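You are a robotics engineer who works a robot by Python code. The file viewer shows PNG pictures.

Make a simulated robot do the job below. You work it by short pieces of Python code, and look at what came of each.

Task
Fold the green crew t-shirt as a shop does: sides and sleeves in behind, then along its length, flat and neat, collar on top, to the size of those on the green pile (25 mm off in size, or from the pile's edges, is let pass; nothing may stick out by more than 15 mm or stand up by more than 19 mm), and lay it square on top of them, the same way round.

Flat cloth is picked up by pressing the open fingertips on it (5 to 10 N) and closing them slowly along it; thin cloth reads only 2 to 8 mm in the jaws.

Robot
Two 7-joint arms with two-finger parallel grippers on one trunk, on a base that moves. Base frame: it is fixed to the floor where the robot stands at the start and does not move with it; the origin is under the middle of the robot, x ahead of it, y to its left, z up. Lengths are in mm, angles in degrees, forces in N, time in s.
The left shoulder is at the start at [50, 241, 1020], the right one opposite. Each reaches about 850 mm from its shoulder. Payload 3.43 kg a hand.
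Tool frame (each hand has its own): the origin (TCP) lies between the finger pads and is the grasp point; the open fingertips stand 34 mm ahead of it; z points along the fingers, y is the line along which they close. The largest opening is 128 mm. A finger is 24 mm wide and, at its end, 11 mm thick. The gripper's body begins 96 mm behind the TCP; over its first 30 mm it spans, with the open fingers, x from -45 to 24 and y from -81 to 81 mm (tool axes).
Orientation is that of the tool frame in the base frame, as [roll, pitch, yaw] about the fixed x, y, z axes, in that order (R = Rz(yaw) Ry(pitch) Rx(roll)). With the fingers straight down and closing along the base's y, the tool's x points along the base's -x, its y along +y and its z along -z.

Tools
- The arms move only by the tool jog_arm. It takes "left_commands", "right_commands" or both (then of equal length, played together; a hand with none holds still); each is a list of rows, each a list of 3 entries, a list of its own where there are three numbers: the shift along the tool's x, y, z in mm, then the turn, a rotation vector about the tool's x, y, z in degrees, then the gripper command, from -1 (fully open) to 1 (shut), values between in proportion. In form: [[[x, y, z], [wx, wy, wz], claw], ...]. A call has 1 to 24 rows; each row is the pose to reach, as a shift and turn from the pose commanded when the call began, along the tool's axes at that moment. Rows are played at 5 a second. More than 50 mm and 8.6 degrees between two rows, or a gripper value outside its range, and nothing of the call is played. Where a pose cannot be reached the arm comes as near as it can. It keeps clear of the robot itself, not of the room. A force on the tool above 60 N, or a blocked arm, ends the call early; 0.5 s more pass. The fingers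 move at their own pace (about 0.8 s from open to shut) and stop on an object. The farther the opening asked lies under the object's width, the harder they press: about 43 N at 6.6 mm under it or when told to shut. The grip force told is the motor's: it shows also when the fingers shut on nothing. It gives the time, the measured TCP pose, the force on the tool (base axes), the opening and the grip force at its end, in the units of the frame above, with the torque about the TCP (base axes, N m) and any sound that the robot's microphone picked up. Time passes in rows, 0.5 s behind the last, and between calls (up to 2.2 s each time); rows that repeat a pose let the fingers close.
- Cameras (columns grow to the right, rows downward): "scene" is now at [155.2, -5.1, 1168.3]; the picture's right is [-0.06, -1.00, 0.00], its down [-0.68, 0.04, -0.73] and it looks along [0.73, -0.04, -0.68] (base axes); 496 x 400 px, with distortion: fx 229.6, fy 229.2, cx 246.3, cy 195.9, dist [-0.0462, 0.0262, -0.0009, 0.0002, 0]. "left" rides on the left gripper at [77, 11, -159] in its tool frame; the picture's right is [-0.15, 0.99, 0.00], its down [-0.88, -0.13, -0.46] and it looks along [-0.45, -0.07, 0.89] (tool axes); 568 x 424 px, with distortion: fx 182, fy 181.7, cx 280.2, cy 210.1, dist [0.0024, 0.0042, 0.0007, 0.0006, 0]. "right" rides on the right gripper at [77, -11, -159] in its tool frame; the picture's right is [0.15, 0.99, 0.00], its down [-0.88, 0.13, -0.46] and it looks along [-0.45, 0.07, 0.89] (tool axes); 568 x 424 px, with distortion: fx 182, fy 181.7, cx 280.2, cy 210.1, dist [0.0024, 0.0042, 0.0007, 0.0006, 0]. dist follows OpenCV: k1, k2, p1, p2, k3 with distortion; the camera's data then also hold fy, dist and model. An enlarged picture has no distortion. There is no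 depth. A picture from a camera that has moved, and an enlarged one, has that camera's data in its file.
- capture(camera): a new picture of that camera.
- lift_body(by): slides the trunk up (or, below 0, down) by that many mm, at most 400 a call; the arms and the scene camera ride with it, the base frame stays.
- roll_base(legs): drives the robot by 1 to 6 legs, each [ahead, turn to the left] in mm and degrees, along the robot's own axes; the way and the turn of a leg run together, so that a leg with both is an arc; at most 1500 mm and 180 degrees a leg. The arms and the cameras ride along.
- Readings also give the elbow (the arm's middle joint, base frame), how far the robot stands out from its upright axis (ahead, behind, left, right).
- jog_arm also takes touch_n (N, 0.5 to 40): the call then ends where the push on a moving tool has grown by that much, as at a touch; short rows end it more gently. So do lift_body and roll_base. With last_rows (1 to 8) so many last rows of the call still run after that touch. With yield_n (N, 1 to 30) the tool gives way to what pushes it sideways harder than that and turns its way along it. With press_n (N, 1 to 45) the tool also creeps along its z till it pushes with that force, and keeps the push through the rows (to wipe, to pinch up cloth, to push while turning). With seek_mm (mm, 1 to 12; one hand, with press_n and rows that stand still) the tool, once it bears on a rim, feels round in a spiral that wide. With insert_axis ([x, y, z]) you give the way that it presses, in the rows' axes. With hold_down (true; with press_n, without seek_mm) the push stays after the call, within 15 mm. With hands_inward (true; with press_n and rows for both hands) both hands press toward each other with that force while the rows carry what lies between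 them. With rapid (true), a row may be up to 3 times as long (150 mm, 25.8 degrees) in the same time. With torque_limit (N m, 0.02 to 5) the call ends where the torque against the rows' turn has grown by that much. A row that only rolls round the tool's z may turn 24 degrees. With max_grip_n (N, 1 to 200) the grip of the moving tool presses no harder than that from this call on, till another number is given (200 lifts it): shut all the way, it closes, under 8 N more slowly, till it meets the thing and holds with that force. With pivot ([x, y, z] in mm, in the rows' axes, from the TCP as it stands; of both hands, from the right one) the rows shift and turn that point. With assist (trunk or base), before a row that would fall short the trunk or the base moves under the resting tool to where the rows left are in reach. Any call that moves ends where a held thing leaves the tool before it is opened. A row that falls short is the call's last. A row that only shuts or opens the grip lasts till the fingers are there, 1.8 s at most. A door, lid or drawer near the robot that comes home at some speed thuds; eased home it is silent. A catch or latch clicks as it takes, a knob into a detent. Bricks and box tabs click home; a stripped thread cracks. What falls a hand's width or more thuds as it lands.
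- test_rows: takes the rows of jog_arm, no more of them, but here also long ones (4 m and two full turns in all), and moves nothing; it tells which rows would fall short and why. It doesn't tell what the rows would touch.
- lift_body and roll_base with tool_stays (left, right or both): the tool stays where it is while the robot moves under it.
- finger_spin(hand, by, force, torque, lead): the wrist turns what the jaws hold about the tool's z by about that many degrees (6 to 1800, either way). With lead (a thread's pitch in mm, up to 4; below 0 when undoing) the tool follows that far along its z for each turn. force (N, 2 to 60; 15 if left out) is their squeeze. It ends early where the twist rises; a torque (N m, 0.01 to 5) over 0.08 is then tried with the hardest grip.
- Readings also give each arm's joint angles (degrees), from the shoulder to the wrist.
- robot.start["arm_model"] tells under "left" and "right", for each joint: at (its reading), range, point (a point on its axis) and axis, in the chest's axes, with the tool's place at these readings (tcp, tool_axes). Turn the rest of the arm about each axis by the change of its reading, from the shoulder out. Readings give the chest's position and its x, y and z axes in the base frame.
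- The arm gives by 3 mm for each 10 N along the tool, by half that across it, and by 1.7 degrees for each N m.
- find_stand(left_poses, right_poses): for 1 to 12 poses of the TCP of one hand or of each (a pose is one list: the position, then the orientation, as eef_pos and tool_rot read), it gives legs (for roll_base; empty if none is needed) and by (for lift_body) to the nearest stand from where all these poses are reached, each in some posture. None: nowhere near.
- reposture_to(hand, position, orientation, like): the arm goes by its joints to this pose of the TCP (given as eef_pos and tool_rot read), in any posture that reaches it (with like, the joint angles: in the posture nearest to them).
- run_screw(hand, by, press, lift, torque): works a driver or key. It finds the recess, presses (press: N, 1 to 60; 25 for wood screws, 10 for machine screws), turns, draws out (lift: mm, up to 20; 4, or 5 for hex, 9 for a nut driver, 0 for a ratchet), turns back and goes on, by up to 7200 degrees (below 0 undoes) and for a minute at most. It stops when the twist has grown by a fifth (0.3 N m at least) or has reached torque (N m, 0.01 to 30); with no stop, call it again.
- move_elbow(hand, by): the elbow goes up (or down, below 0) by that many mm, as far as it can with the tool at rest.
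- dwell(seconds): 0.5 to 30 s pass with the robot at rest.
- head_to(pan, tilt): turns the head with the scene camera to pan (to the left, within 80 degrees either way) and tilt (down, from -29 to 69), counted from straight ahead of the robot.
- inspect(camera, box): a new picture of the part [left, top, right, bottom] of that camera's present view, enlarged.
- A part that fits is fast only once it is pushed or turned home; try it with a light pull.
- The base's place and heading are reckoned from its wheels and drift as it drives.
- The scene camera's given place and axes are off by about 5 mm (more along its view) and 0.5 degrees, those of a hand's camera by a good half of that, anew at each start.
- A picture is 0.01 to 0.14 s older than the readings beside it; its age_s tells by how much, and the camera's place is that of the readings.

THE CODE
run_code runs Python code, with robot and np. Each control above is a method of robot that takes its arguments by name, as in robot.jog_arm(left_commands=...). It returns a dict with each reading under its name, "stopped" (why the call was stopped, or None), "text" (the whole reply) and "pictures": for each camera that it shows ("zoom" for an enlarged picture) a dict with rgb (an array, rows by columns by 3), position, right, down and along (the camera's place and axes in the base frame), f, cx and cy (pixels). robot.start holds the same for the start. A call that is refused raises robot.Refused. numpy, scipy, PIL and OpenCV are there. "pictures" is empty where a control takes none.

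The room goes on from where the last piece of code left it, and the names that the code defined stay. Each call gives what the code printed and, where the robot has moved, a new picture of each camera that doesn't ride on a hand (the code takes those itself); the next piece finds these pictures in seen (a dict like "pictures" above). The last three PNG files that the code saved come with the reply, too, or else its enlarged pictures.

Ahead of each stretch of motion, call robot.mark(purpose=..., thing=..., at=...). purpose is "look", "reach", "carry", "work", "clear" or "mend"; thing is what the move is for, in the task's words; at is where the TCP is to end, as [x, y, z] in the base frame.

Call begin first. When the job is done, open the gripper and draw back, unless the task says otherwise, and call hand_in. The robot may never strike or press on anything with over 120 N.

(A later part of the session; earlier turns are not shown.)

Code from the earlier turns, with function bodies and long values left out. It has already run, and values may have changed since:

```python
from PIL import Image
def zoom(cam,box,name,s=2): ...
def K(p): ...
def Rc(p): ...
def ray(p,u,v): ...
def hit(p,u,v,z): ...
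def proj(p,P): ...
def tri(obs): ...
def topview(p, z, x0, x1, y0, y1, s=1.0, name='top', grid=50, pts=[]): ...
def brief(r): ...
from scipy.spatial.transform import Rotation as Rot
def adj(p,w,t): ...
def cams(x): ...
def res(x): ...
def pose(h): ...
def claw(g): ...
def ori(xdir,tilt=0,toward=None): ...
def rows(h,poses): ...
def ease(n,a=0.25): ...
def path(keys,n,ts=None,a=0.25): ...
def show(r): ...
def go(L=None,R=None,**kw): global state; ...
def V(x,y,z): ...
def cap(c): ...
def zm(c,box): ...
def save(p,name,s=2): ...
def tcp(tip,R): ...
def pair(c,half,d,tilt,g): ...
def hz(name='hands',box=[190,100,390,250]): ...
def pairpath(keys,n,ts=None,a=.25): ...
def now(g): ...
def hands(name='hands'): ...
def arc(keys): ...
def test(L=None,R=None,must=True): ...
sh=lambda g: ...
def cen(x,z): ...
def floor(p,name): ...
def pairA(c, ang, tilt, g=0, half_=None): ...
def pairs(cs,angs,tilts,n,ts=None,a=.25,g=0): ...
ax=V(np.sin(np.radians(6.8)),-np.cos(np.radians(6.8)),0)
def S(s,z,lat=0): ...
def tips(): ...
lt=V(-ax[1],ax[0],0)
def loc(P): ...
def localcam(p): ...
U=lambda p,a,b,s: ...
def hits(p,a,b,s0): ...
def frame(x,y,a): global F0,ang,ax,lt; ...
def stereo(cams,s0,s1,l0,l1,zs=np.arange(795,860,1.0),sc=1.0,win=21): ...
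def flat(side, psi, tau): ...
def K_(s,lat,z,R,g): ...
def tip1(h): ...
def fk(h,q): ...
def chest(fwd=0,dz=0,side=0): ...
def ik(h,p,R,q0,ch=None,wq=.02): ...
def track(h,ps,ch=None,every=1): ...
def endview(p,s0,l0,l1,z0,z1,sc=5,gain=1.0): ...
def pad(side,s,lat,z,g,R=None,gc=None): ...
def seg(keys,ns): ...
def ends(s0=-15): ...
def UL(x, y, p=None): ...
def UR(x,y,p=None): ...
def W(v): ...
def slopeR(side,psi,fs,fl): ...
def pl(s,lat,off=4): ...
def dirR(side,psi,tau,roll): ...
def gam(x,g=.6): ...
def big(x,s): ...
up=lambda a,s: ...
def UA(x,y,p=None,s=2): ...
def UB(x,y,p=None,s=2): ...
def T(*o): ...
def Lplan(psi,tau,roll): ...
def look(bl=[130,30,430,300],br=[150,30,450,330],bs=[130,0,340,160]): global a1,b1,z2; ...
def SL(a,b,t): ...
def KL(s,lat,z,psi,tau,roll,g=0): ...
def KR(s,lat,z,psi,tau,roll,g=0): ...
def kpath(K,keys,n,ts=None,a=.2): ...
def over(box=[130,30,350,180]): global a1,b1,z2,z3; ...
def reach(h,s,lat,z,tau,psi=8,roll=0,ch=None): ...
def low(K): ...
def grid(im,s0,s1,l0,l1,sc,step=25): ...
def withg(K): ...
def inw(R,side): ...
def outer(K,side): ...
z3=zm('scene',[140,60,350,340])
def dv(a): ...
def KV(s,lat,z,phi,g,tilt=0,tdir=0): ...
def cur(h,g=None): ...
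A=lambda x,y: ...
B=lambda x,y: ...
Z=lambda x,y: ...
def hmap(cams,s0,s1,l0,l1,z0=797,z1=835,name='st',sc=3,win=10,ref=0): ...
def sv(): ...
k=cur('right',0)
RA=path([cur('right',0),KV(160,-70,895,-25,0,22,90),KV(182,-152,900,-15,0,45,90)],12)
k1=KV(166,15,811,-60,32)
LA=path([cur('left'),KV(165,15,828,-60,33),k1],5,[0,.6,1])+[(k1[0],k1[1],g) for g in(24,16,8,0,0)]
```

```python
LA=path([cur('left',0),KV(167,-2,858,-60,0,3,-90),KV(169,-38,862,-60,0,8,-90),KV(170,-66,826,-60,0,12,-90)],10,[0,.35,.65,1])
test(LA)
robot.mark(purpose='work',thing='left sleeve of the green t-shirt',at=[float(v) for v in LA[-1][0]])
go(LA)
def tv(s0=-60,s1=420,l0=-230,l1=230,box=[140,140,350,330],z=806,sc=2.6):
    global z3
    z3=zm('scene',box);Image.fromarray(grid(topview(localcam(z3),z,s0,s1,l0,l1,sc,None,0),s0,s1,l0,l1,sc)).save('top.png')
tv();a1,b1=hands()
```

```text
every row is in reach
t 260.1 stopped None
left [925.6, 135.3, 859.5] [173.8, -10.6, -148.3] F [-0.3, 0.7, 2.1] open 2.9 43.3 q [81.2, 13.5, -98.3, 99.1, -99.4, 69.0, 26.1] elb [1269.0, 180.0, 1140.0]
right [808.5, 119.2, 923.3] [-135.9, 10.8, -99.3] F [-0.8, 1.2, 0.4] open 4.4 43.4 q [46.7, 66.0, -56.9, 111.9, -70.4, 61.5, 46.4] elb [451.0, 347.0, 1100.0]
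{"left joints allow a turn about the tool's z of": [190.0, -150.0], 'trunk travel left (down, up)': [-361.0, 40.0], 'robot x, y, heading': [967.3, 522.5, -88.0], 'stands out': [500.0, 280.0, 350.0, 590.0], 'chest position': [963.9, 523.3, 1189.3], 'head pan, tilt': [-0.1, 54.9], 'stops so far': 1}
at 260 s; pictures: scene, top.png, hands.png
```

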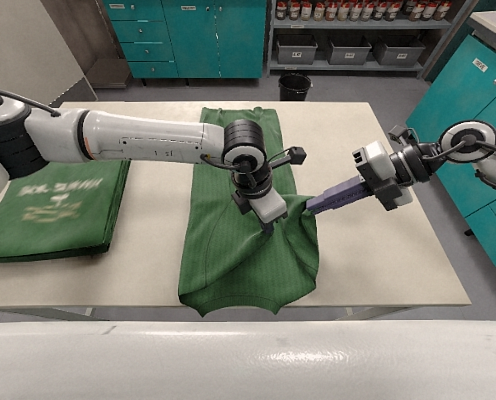

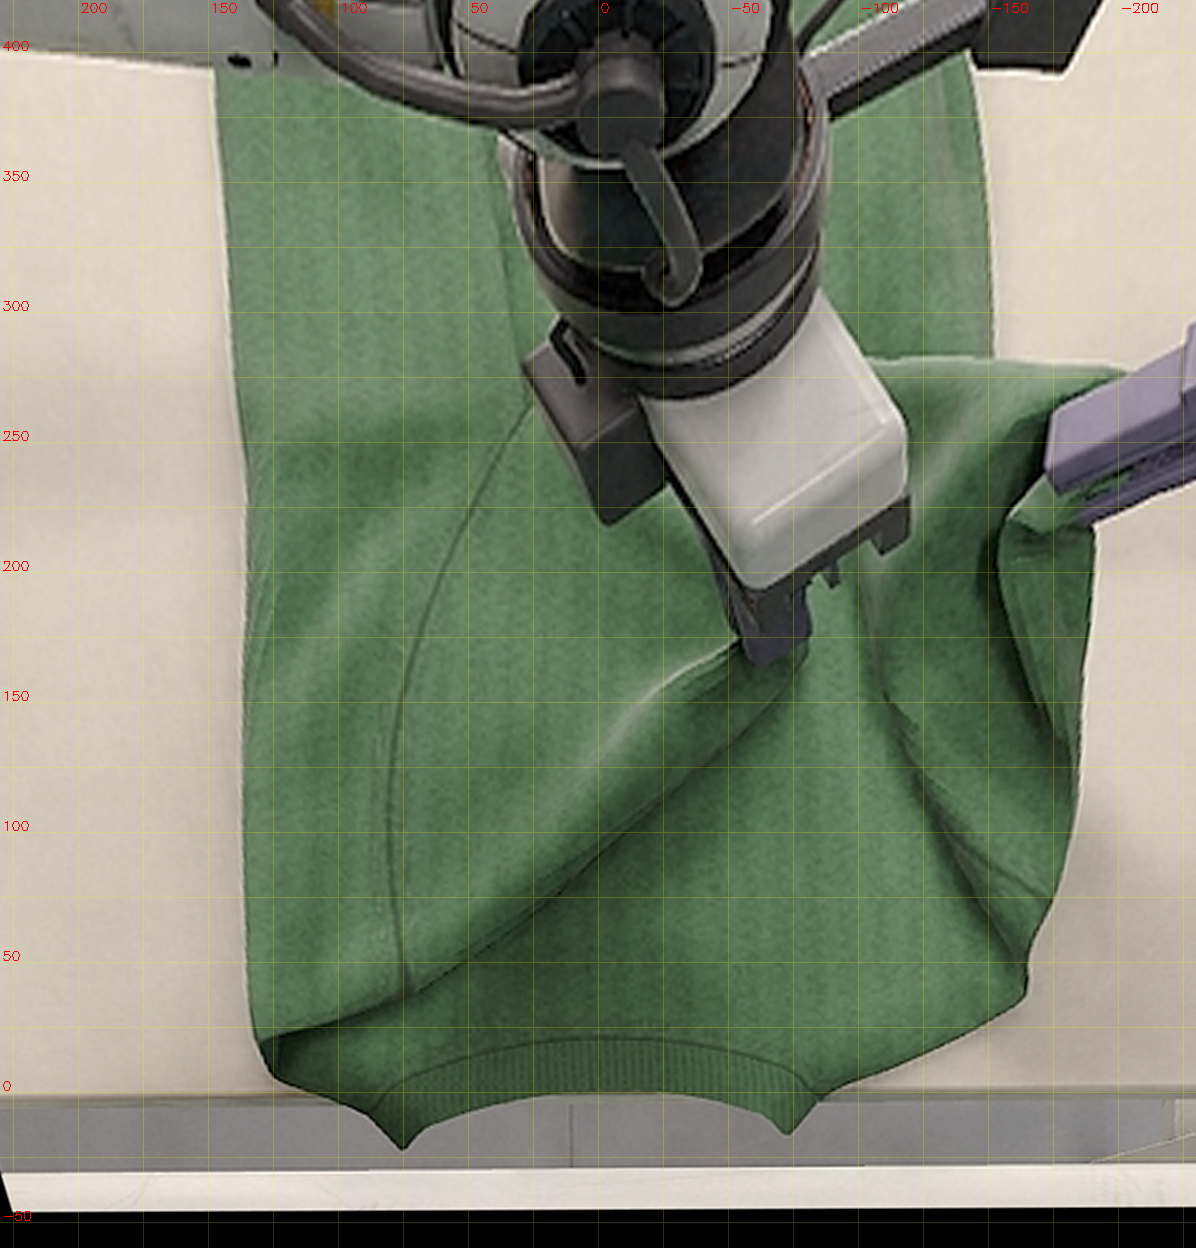

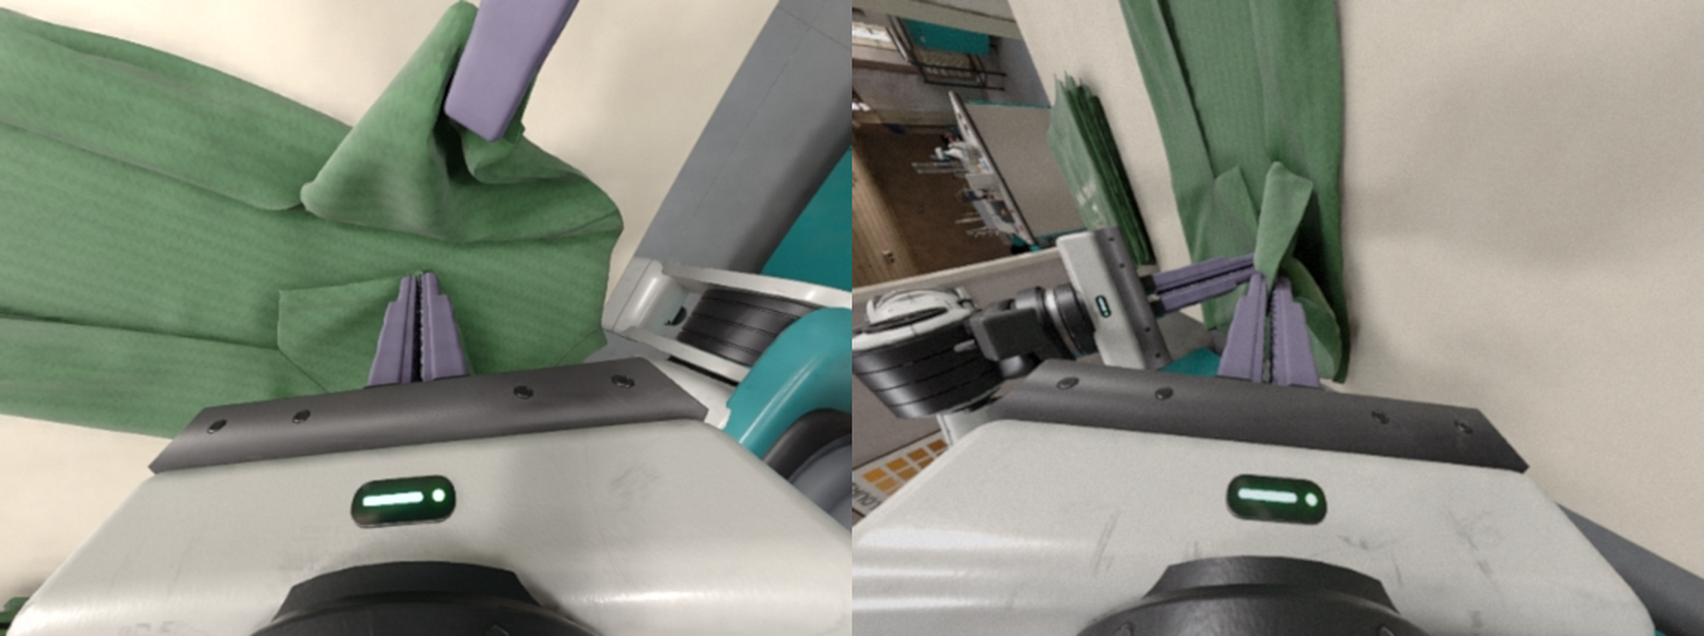

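```python
LA=[KV(170,-67,820,-60,0,12,-90),KV(170,-67,819,-60,14,12,-90),KV(170,-67,819,-60,30,12,-90),KV(170,-67,822,-60,38,12,-90)]
LA+=path([LA[-1],KV(172,-55,875,-56,38,10,-90),KV(200,120,910,-25,40,4,-90),KV(260,235,900,0,44)],18,[0,.22,.65,1],a=.15)
r0=cur('right',0)
RA=[r0]*7+path([r0,KV(145,-70,922,-24,0,28,90),KV(131,0,880,-30,0,16,90),KV(126,42,830,-32,0,10,90)],15,[0,.42,.72,1],a=.2)
print([round(np.linalg.norm(a[0]-b[0])) for a,b in zip(LA,RA)])
test(LA,RA)
robot.mark(purpose='work',thing='right sleeve of the green t-shirt',at=[float(v) for v in RA[-1][0]])
go(LA,RA);tv();a1,b1=hands()
```

```text
[136, 137, 137, 135, 132, 128, 125, 123, 119, 120, 128, 140, 155, 169, 178, 183, 191, 203, 217, 232, 244, 250]
every row is in reach
t 265.4 stopped None
left [1220.9, 52.3, 934.0] [-179.9, 0.2, -88.4] F [-0.1, 1.1, 1.8] open 43.9 0.0 q [92.3, 48.0, -96.6, 98.2, -89.1, 85.2, 49.8] elb [1430.0, 265.0, 1196.0]
right [1019.6, 181.8, 863.7] [-171.2, 5.0, -120.1] F [-0.6, 1.0, 0.4] open 4.4 42.7 q [65.7, 13.7, -83.5, 107.8, -113.1, 87.3, 123.5] elb [679.0, 185.0, 1065.0]
{"left joints allow a turn about the tool's z of": [220.0, -120.0], "right joints allow a turn about the tool's z of": [70.0, -300.0], 'trunk travel left (down, up)': [-361.0, 40.0], 'robot x, y, heading': [967.3, 522.5, -88.0], 'stands out': [580.0, 280.0, 520.0, 350.0], 'chest position': [963.8, 523.3, 1189.0], 'head pan, tilt': [-0.1, 54.9], 'stops so far': 1}
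at 265 s; pictures: scene, top.png, hands.png
```

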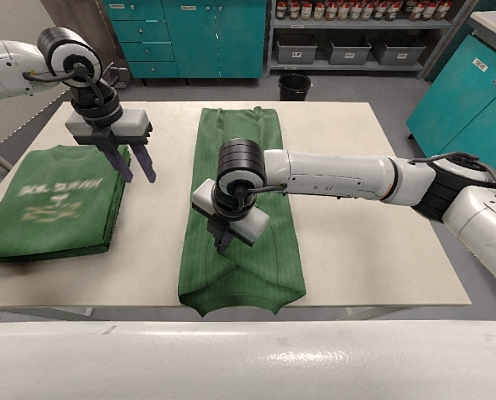

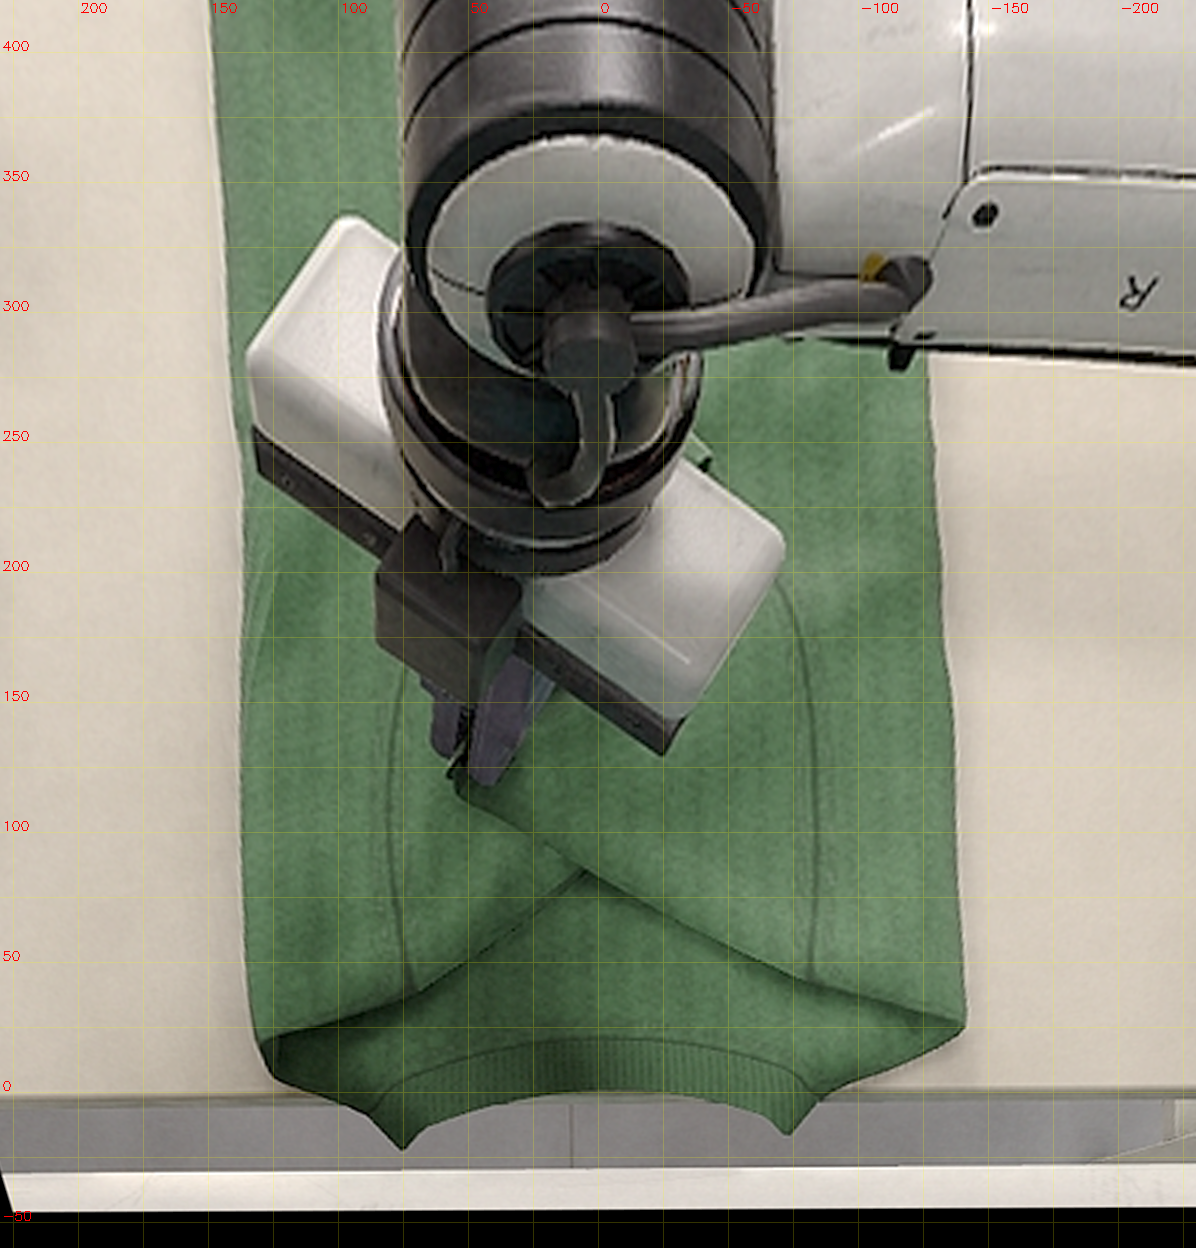

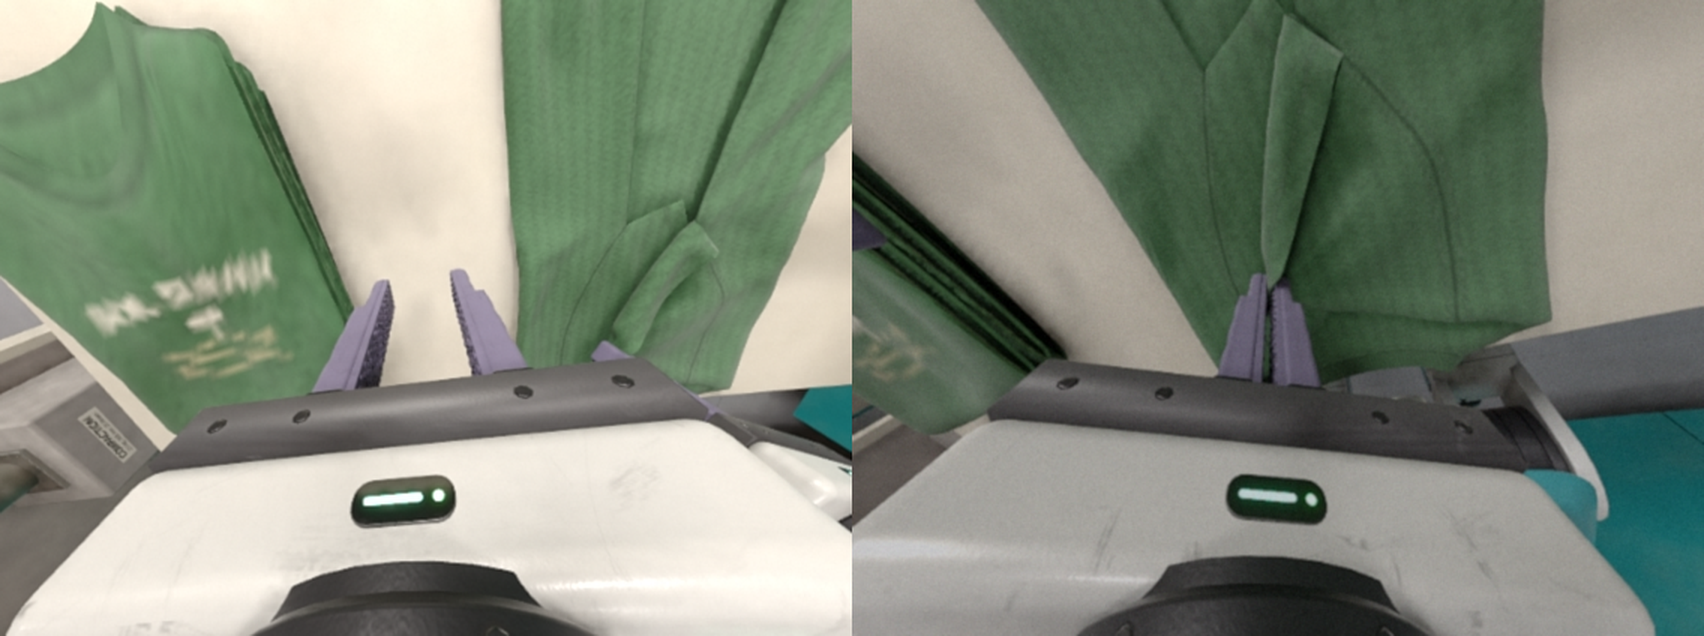

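```python
nn=np.array([.52,.855])
def sw(d,z,g,t=0,s0=126,l0=42): 
    p=np.array([s0,l0])+nn*(d+g/2)+np.array([.855,-.52])*t;return KV(p[0],p[1],z,-32,g,4,90)
RA=[sw(0,826,12),sw(0,821,26),sw(8,819,30,4),sw(22,818,30,10),sw(38,817,30,16),sw(54,816,30,20),sw(68,816,30,22),sw(74,826,30,22),sw(66,855,30,26),sw(40,880,32,45),sw(10,890,34,70),sw(-10,892,34,88)]
RA[0]=(RA[0][0],SL(pose('right')[1],RA[0][1],.5),12)
test(R=RA)
robot.mark(purpose='work',thing='right sleeve of the green t-shirt',at=[float(v) for v in RA[6][0]])
go(R=RA)
a1=zm('left',[350,100,550,260]);b1=zm('right',[160,70,400,260]);z2=zm('scene',[175,185,305,305]);sv()
```

```text
every row is in reach
t 268.3 stopped None
left [1221.0, 52.5, 933.7] [-179.9, 0.2, -88.4] F [0.8, -0.3, 2.1] open 43.9 0.0 q [92.3, 48.0, -96.6, 98.2, -89.1, 85.2, 49.8] elb [1430.0, 265.0, 1196.0]
right [984.6, 101.5, 925.8] [-176.6, 2.4, -120.4] F [-0.4, -0.3, 2.0] open 34.3 0.0 q [74.7, 13.7, -77.1, 95.4, -103.1, 96.2, 111.1] elb [679.0, 168.0, 1113.0]
{"right joints allow a turn about the tool's z of": [70.0, -280.0], 'trunk travel left (down, up)': [-361.0, 40.0], 'robot x, y, heading': [967.3, 522.5, -88.0], 'stands out': [580.0, 280.0, 520.0, 350.0], 'chest position': [964.0, 523.3, 1188.9], 'head pan, tilt': [-0.1, 54.9], 'stops so far': 1}
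at 268 s; pictures: scene, hz.png, z0.png
```

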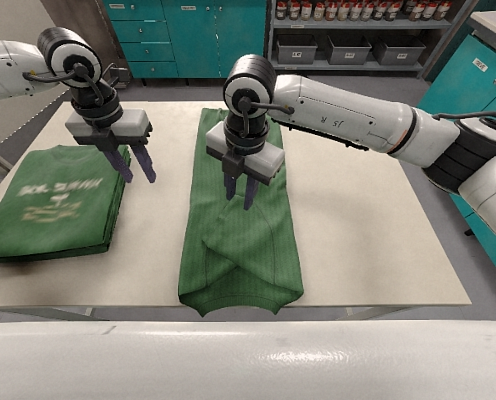

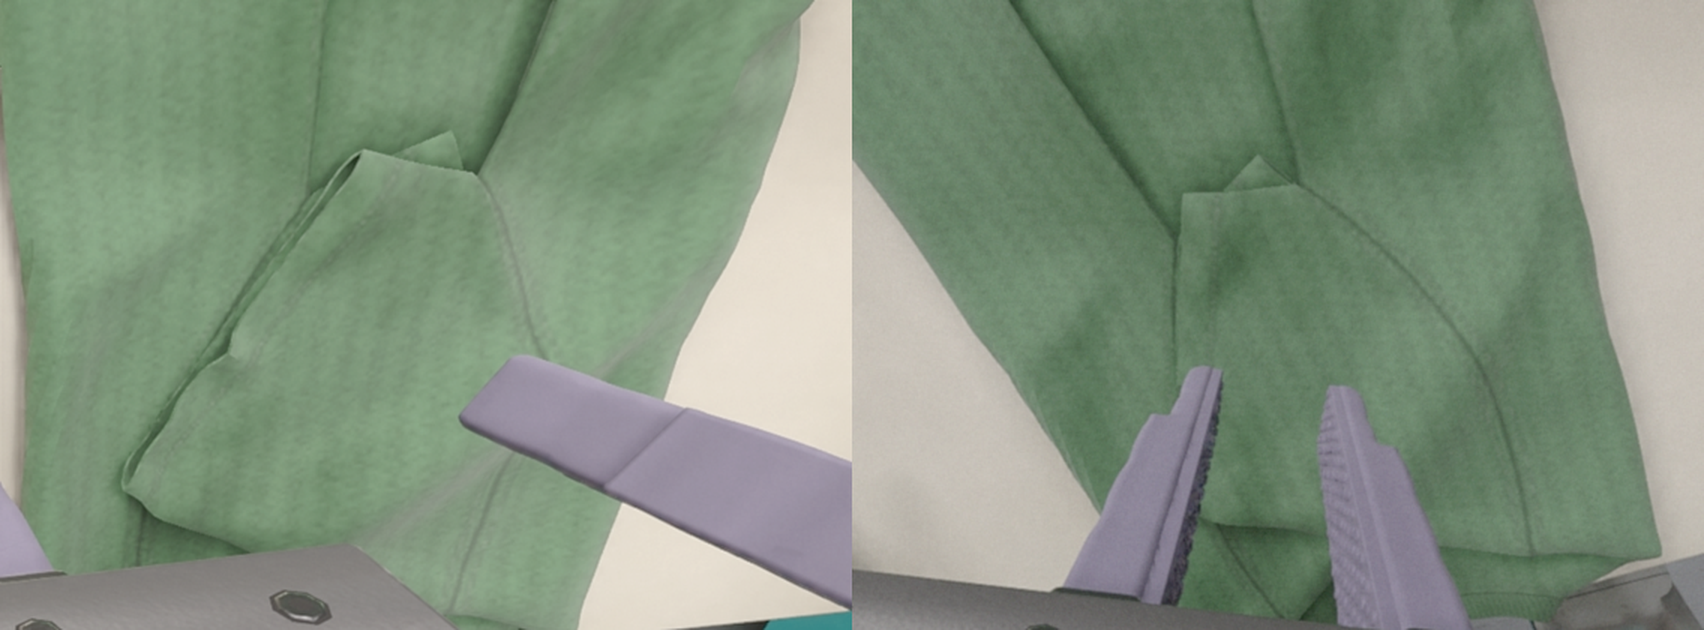

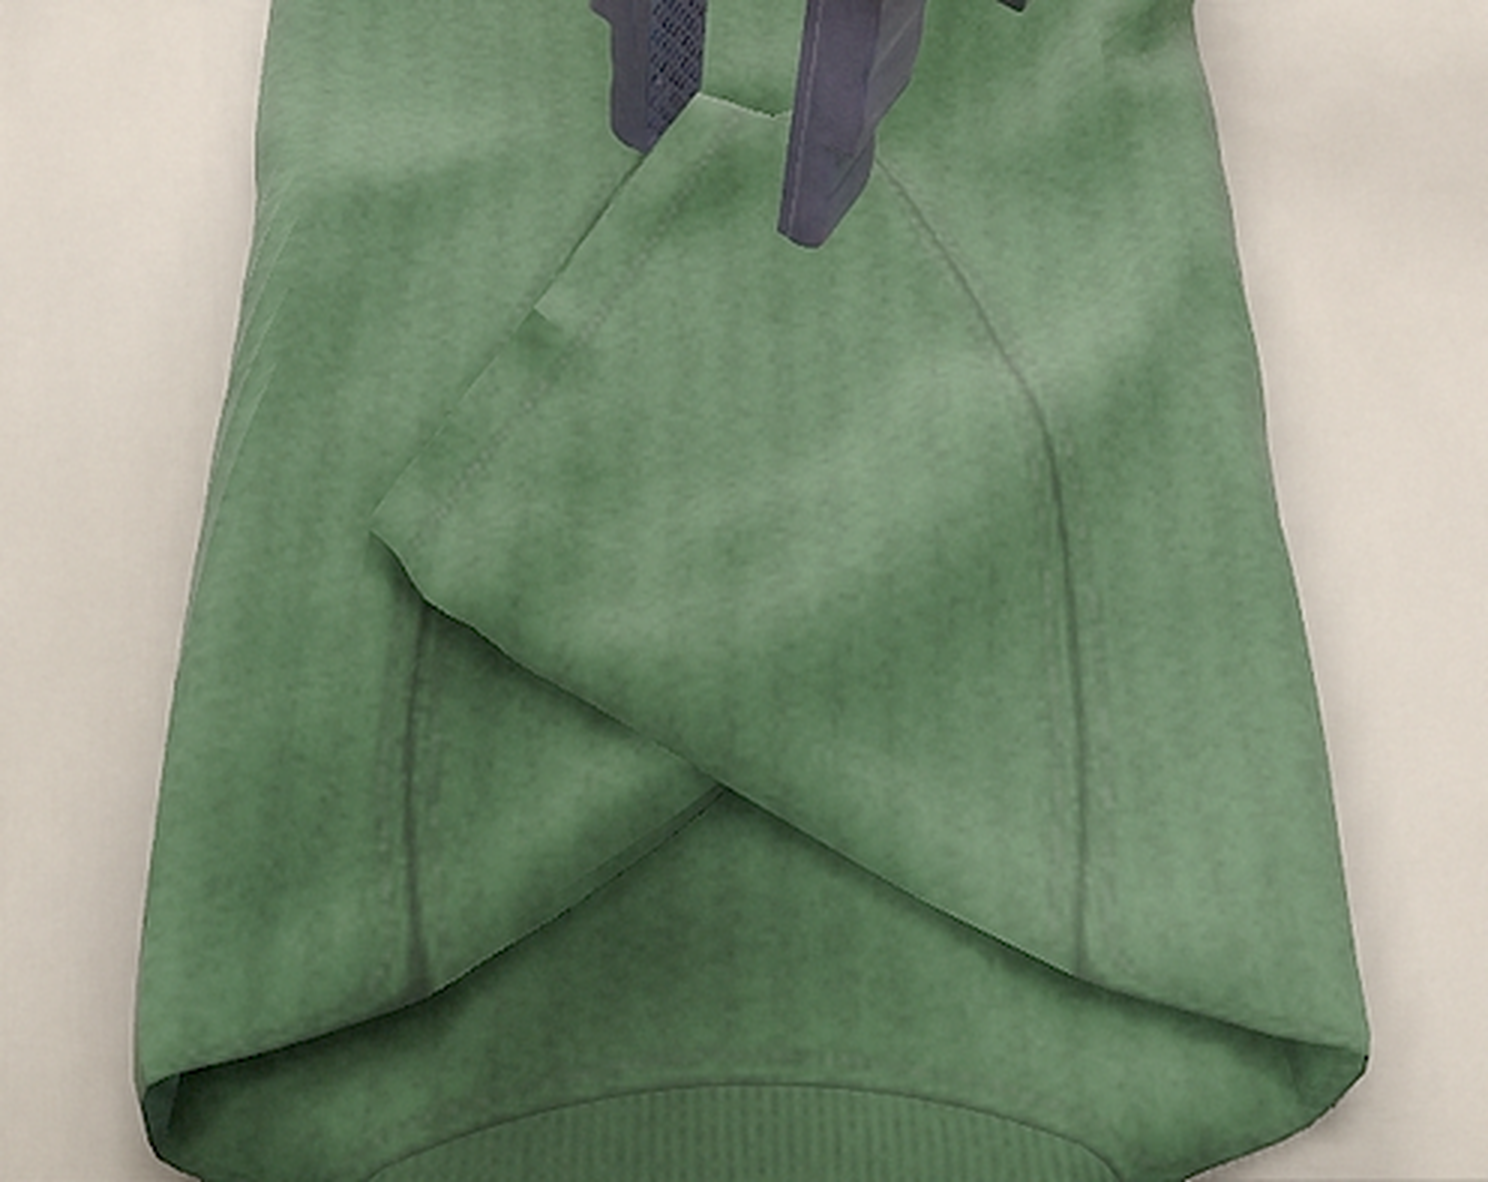

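```python
r=robot.lift_body(by=-100,tool_stays='both');state=dict(r);show(r)
def PL(s,lat,z,g,tilt=22,fw=0,phi=-90): 
    R=Rot.from_rotvec(-lt*np.radians(fw))*ori(dv(phi),tilt,dv(-90));return K_(s,lat,z,R,g)
def PR(s,lat,z,g,tilt=22,fw=0,phi=90):
    R=Rot.from_rotvec(-lt*np.radians(fw))*ori(dv(phi),tilt,dv(90));return K_(s,lat,z,R,g)
print(np.round([PL(0,0,0,0,0,20)[1].apply([0,0,1])@a for a in(ax,lt)],2))
for s in(420,430,440):
    print(s,[ (lambda q,e:(q.round(),round(e,1)))(*ik(h,*K(s,l,808,60)[:2],np.array(state[h+'_joint angles']))) for h,K,l in(('left',PL,102),('right',PR,-76))])
LA=path([cur('left'),PL(425,102,860,60,phi=-88)],17,a=.15);RA=path([cur('right'),PR(425,-76,860,60,phi=92)],17,a=.15)
print(max(np.degrees((a[1].inv()*b[1]).magnitude()) for a,b in zip(RA,RA[1:])));test(LA,RA,must=False)
```

```text
t 270.4 stopped None
left [1220.7, 52.1, 934.4] [-179.9, 0.2, -88.4] F [-0.1, -0.1, 0.0] open 43.9 0.1 q [102.3, 47.2, -92.5, 96.3, -80.9, 95.8, 49.1] elb [1427.0, 267.0, 1138.0]
right [984.4, 100.6, 925.8] [-176.8, 2.3, -120.5] F [-0.6, 0.7, 1.2] open 34.3 0.1 q [84.4, 11.8, -70.6, 93.8, -93.6, 104.6, 112.9] elb [689.0, 158.0, 1068.0]
{'trunk travel left (down, up)': [-261.0, 140.0], 'robot x, y, heading': [967.3, 522.5, -88.0], 'stands out': [580.0, 280.0, 520.0, 350.0], 'chest position': [963.8, 523.2, 1091.2], 'head pan, tilt': [-0.1, 54.9], 'stops so far': 1}
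[ 0.34 -0.  ]
420 [(array([ 85.,  15., -83.,  38., -77.,  81., -70.]), np.float64(0.1)), (array([ 80.,  10., -69.,  37., -91.,  84., -66.]), np.float64(0.1))]
430 [(array([ 85.,  11., -83.,  30., -76.,  82., -74.]), np.float64(0.1)), (array([ 82.,   6., -69.,  28., -91.,  85., -70.]), np.float64(0.1))]
440 [(array([ 86.,   5., -84.,  16., -75.,  84., -81.]), np.float64(0.3)), (array([ 84.,  -0., -68.,  14., -91.,  84., -78.]), np.float64(0.5))]
8.27123090995927
every row is in reach
at 270 s; pictures: scene
```

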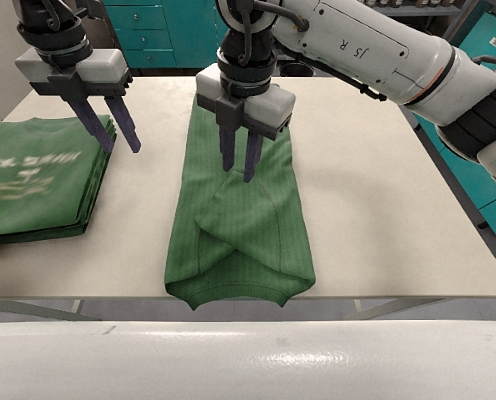

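```python
robot.mark(purpose='reach',thing='hem half of the green t-shirt',at=[float(v) for v in PL(430,102,808,60)[0]])
go(LA,RA);a1,b1=hands();z3=zm('scene',[140,50,350,330])
Image.fromarray(grid(topview(localcam(z3),806,-60,700,-220,240,1.7,None,0),-60,700,-220,240,1.7)).save('top.png')
z2=zm('scene',[170,55,320,175]);big(gam(z2['rgb'],.7),3).save('z0.png')
```

```text
t 274.2 stopped None
left [1104.1, -115.0, 890.8] [178.8, -22.2, -176.5] F [0.0, 3.2, 1.5] open 59.8 0.0 q [89.4, 13.3, -81.2, 33.6, -76.5, 87.1, -68.3] elb [1268.0, 176.0, 1090.0]
right [901.2, -119.8, 891.0] [179.5, -22.2, 3.5] F [-0.7, 1.7, -0.5] open 58.5 0.0 q [86.5, 8.7, -70.6, 33.2, -87.4, 88.6, -67.8] elb [706.0, 156.0, 1078.0]
{"left joints allow a turn about the tool's z of": [100.0, -240.0], "right joints allow a turn about the tool's z of": [240.0, -100.0], 'trunk travel left (down, up)': [-261.0, 140.0], 'robot x, y, heading': [967.3, 522.5, -88.0], 'stands out': [710.0, 280.0, 360.0, 340.0], 'chest position': [963.8, 523.2, 1090.0], 'head pan, tilt': [-0.1, 54.9], 'stops so far': 1}
at 274 s; pictures: scene, hands.png, top.png, z0.png
```

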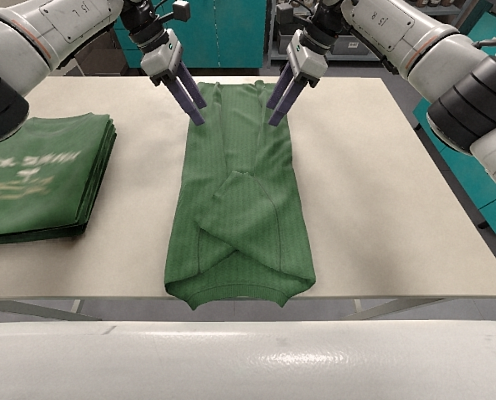

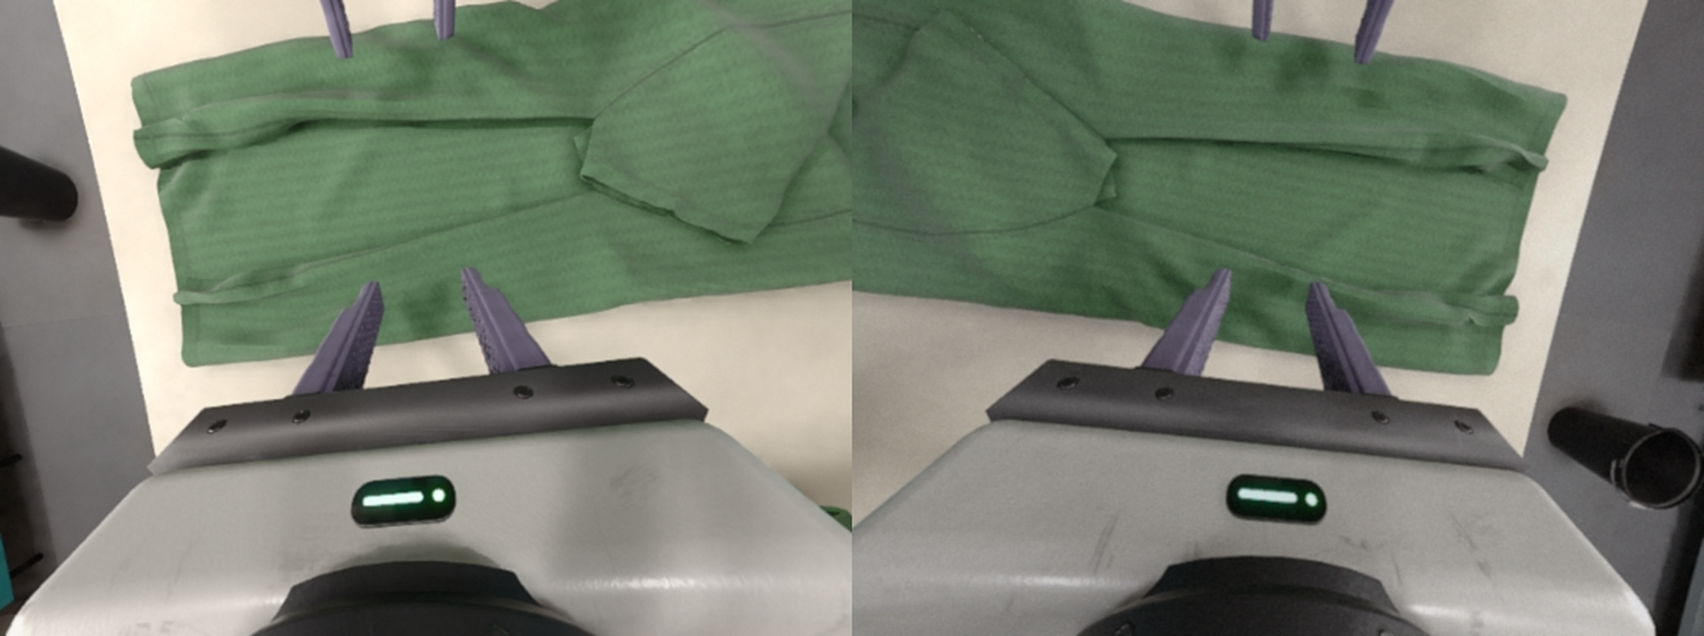

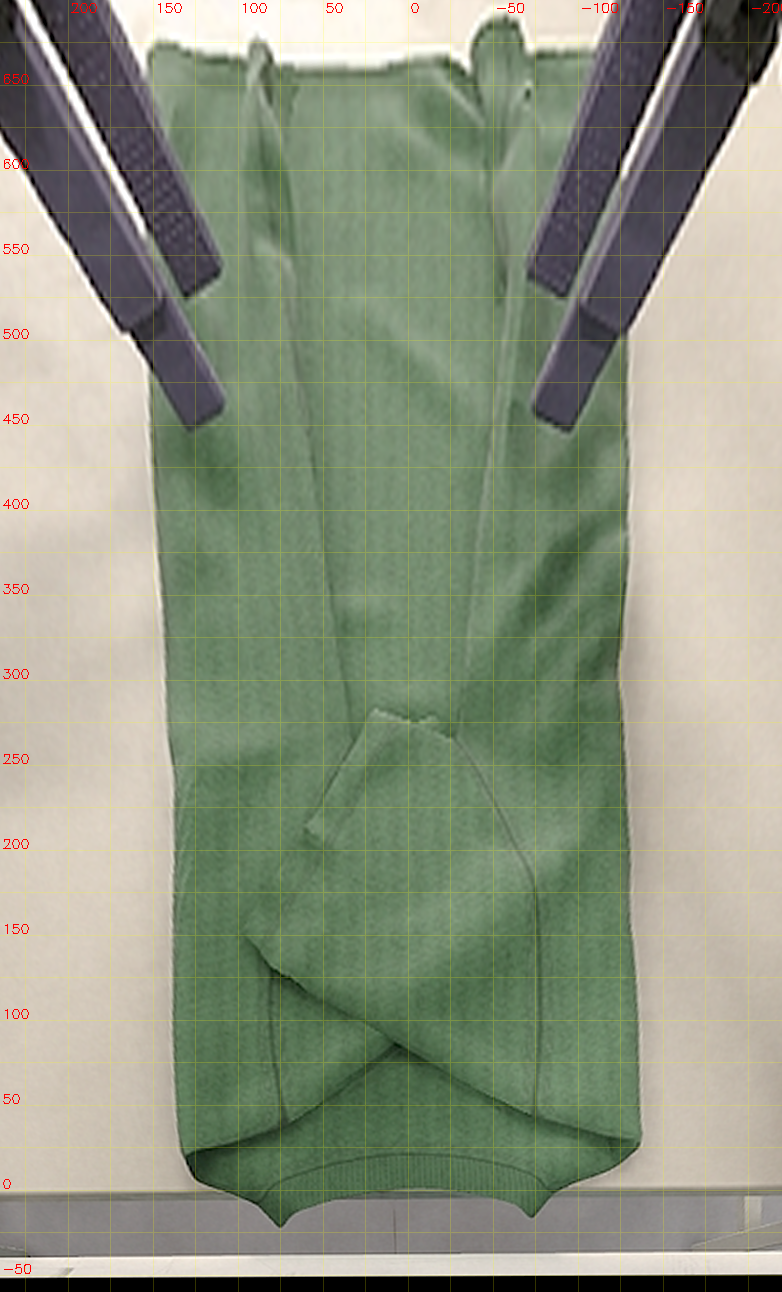

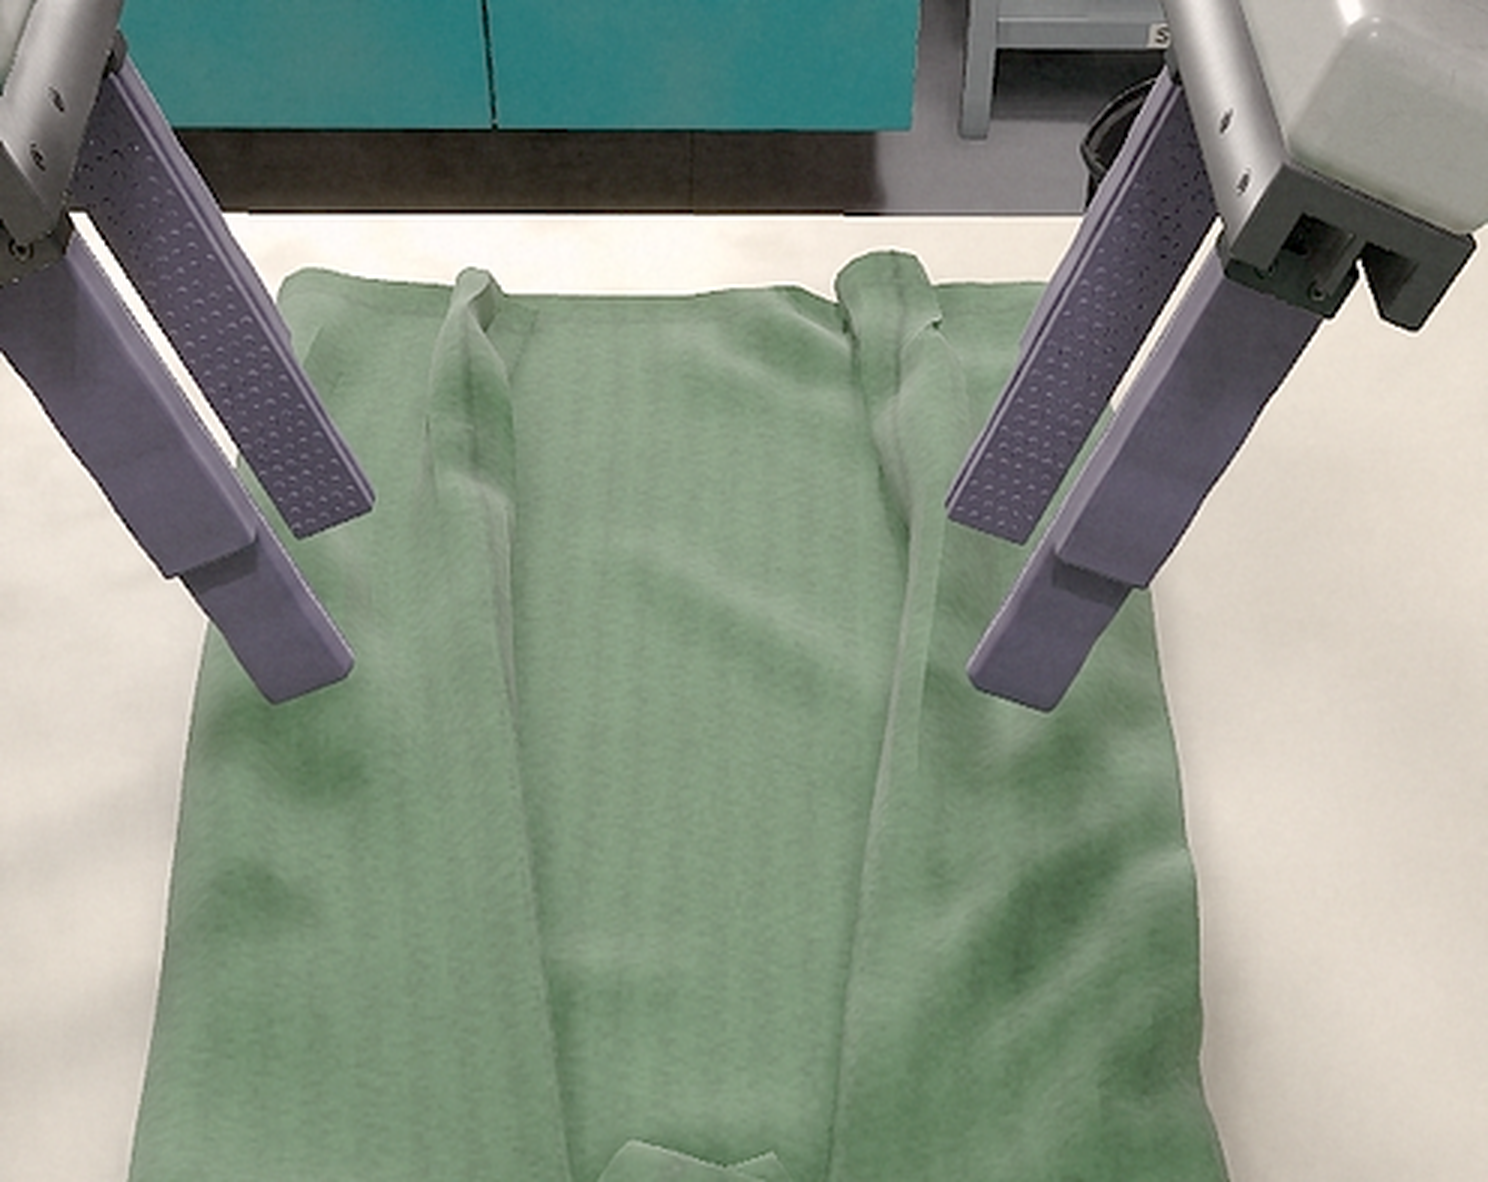

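```python
LA=path([cur('left'),PL(429,102,815,70,phi=-88)],5);RA=path([cur('right'),PR(431,-76,815,70,phi=92)],5)
test(LA,RA);go(LA,RA,max_grip_n=12)
pl_=pose('left');pr=pose('right');dn=[float(v) for v in pl_[1].inv().apply([0,0,-1])]
fr=[0,0,0,0,.12,.26,.4,.54,.68,.8,1,1]
L=[(pl_[0]-dv(2)*31*f+V(0,0,-min(4,2*(i+1))),pl_[1],70*(1-f)) for i,f in enumerate(fr)]
Rr=[(pr[0]-dv(2)*31*f+V(0,0,-min(4,2*(i+1))),pr[1],70*(1-f)) for i,f in enumerate(fr)]
go(L,Rr,press_n=6,insert_axis=dn)
print(tip1('left'),tip1('right'));a1,b1=hands();z2=zm('scene',[160,65,330,205]);big(gam(z2['rgb'],.7),3).save('z0.png')
```

```text
every row is in reach
t 275.6 stopped None
left [1105.4, -120.2, 846.5] [179.3, -21.7, -176.7] F [-0.4, 1.9, 1.1] open 68.9 0.1 q [85.6, 11.7, -82.0, 30.2, -77.6, 83.3, -71.5] elb [1259.0, 175.0, 1069.0]
right [901.7, -127.6, 846.3] [179.1, -21.6, 3.4] F [-0.5, 1.2, 1.4] open 70.4 0.0 q [83.5, 5.7, -71.7, 27.1, -88.4, 84.5, -72.2] elb [722.0, 157.0, 1061.0]
{"left joints allow a turn about the tool's z of": [100.0, -240.0], "right joints allow a turn about the tool's z of": [240.0, -100.0], 'trunk travel left (down, up)': [-261.0, 140.0], 'robot x, y, heading': [967.3, 522.5, -88.0], 'stands out': [710.0, 280.0, 340.0, 320.0], 'chest position': [963.8, 523.3, 1090.1], 'head pan, tilt': [-0.1, 54.9], 'stops so far': 1}
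t 280.6 stopped None
left [1104.2, -88.8, 839.5] [179.9, -22.0, -176.6] F [-1.3, 2.2, 5.2] open 15.5 2.2 q [83.4, 22.1, -82.4, 51.6, -78.7, 79.3, -60.9] elb [1313.0, 191.0, 1059.0]
right [900.9, -95.7, 841.3] [178.9, -21.8, 3.8] F [-0.6, 0.7, 6.6] open 17.7 3.0 q [79.6, 15.8, -72.1, 49.1, -88.9, 83.1, -61.2] elb [667.0, 164.0, 1042.0]
{"left joints allow a turn about the tool's z of": [110.0, -230.0], "right joints allow a turn about the tool's z of": [230.0, -110.0], 'trunk travel left (down, up)': [-261.0, 140.0], 'robot x, y, heading': [967.3, 522.5, -88.0], 'stands out': [680.0, 280.0, 400.0, 380.0], 'chest position': [963.7, 524.2, 1090.1], 'head pan, tilt': [-0.1, 54.9], 'stops so far': 1}
[398.5 101.8 808. ] [400.1 -76.3 809.7]
at 282 s; pictures: scene, hands.png, z0.png
```

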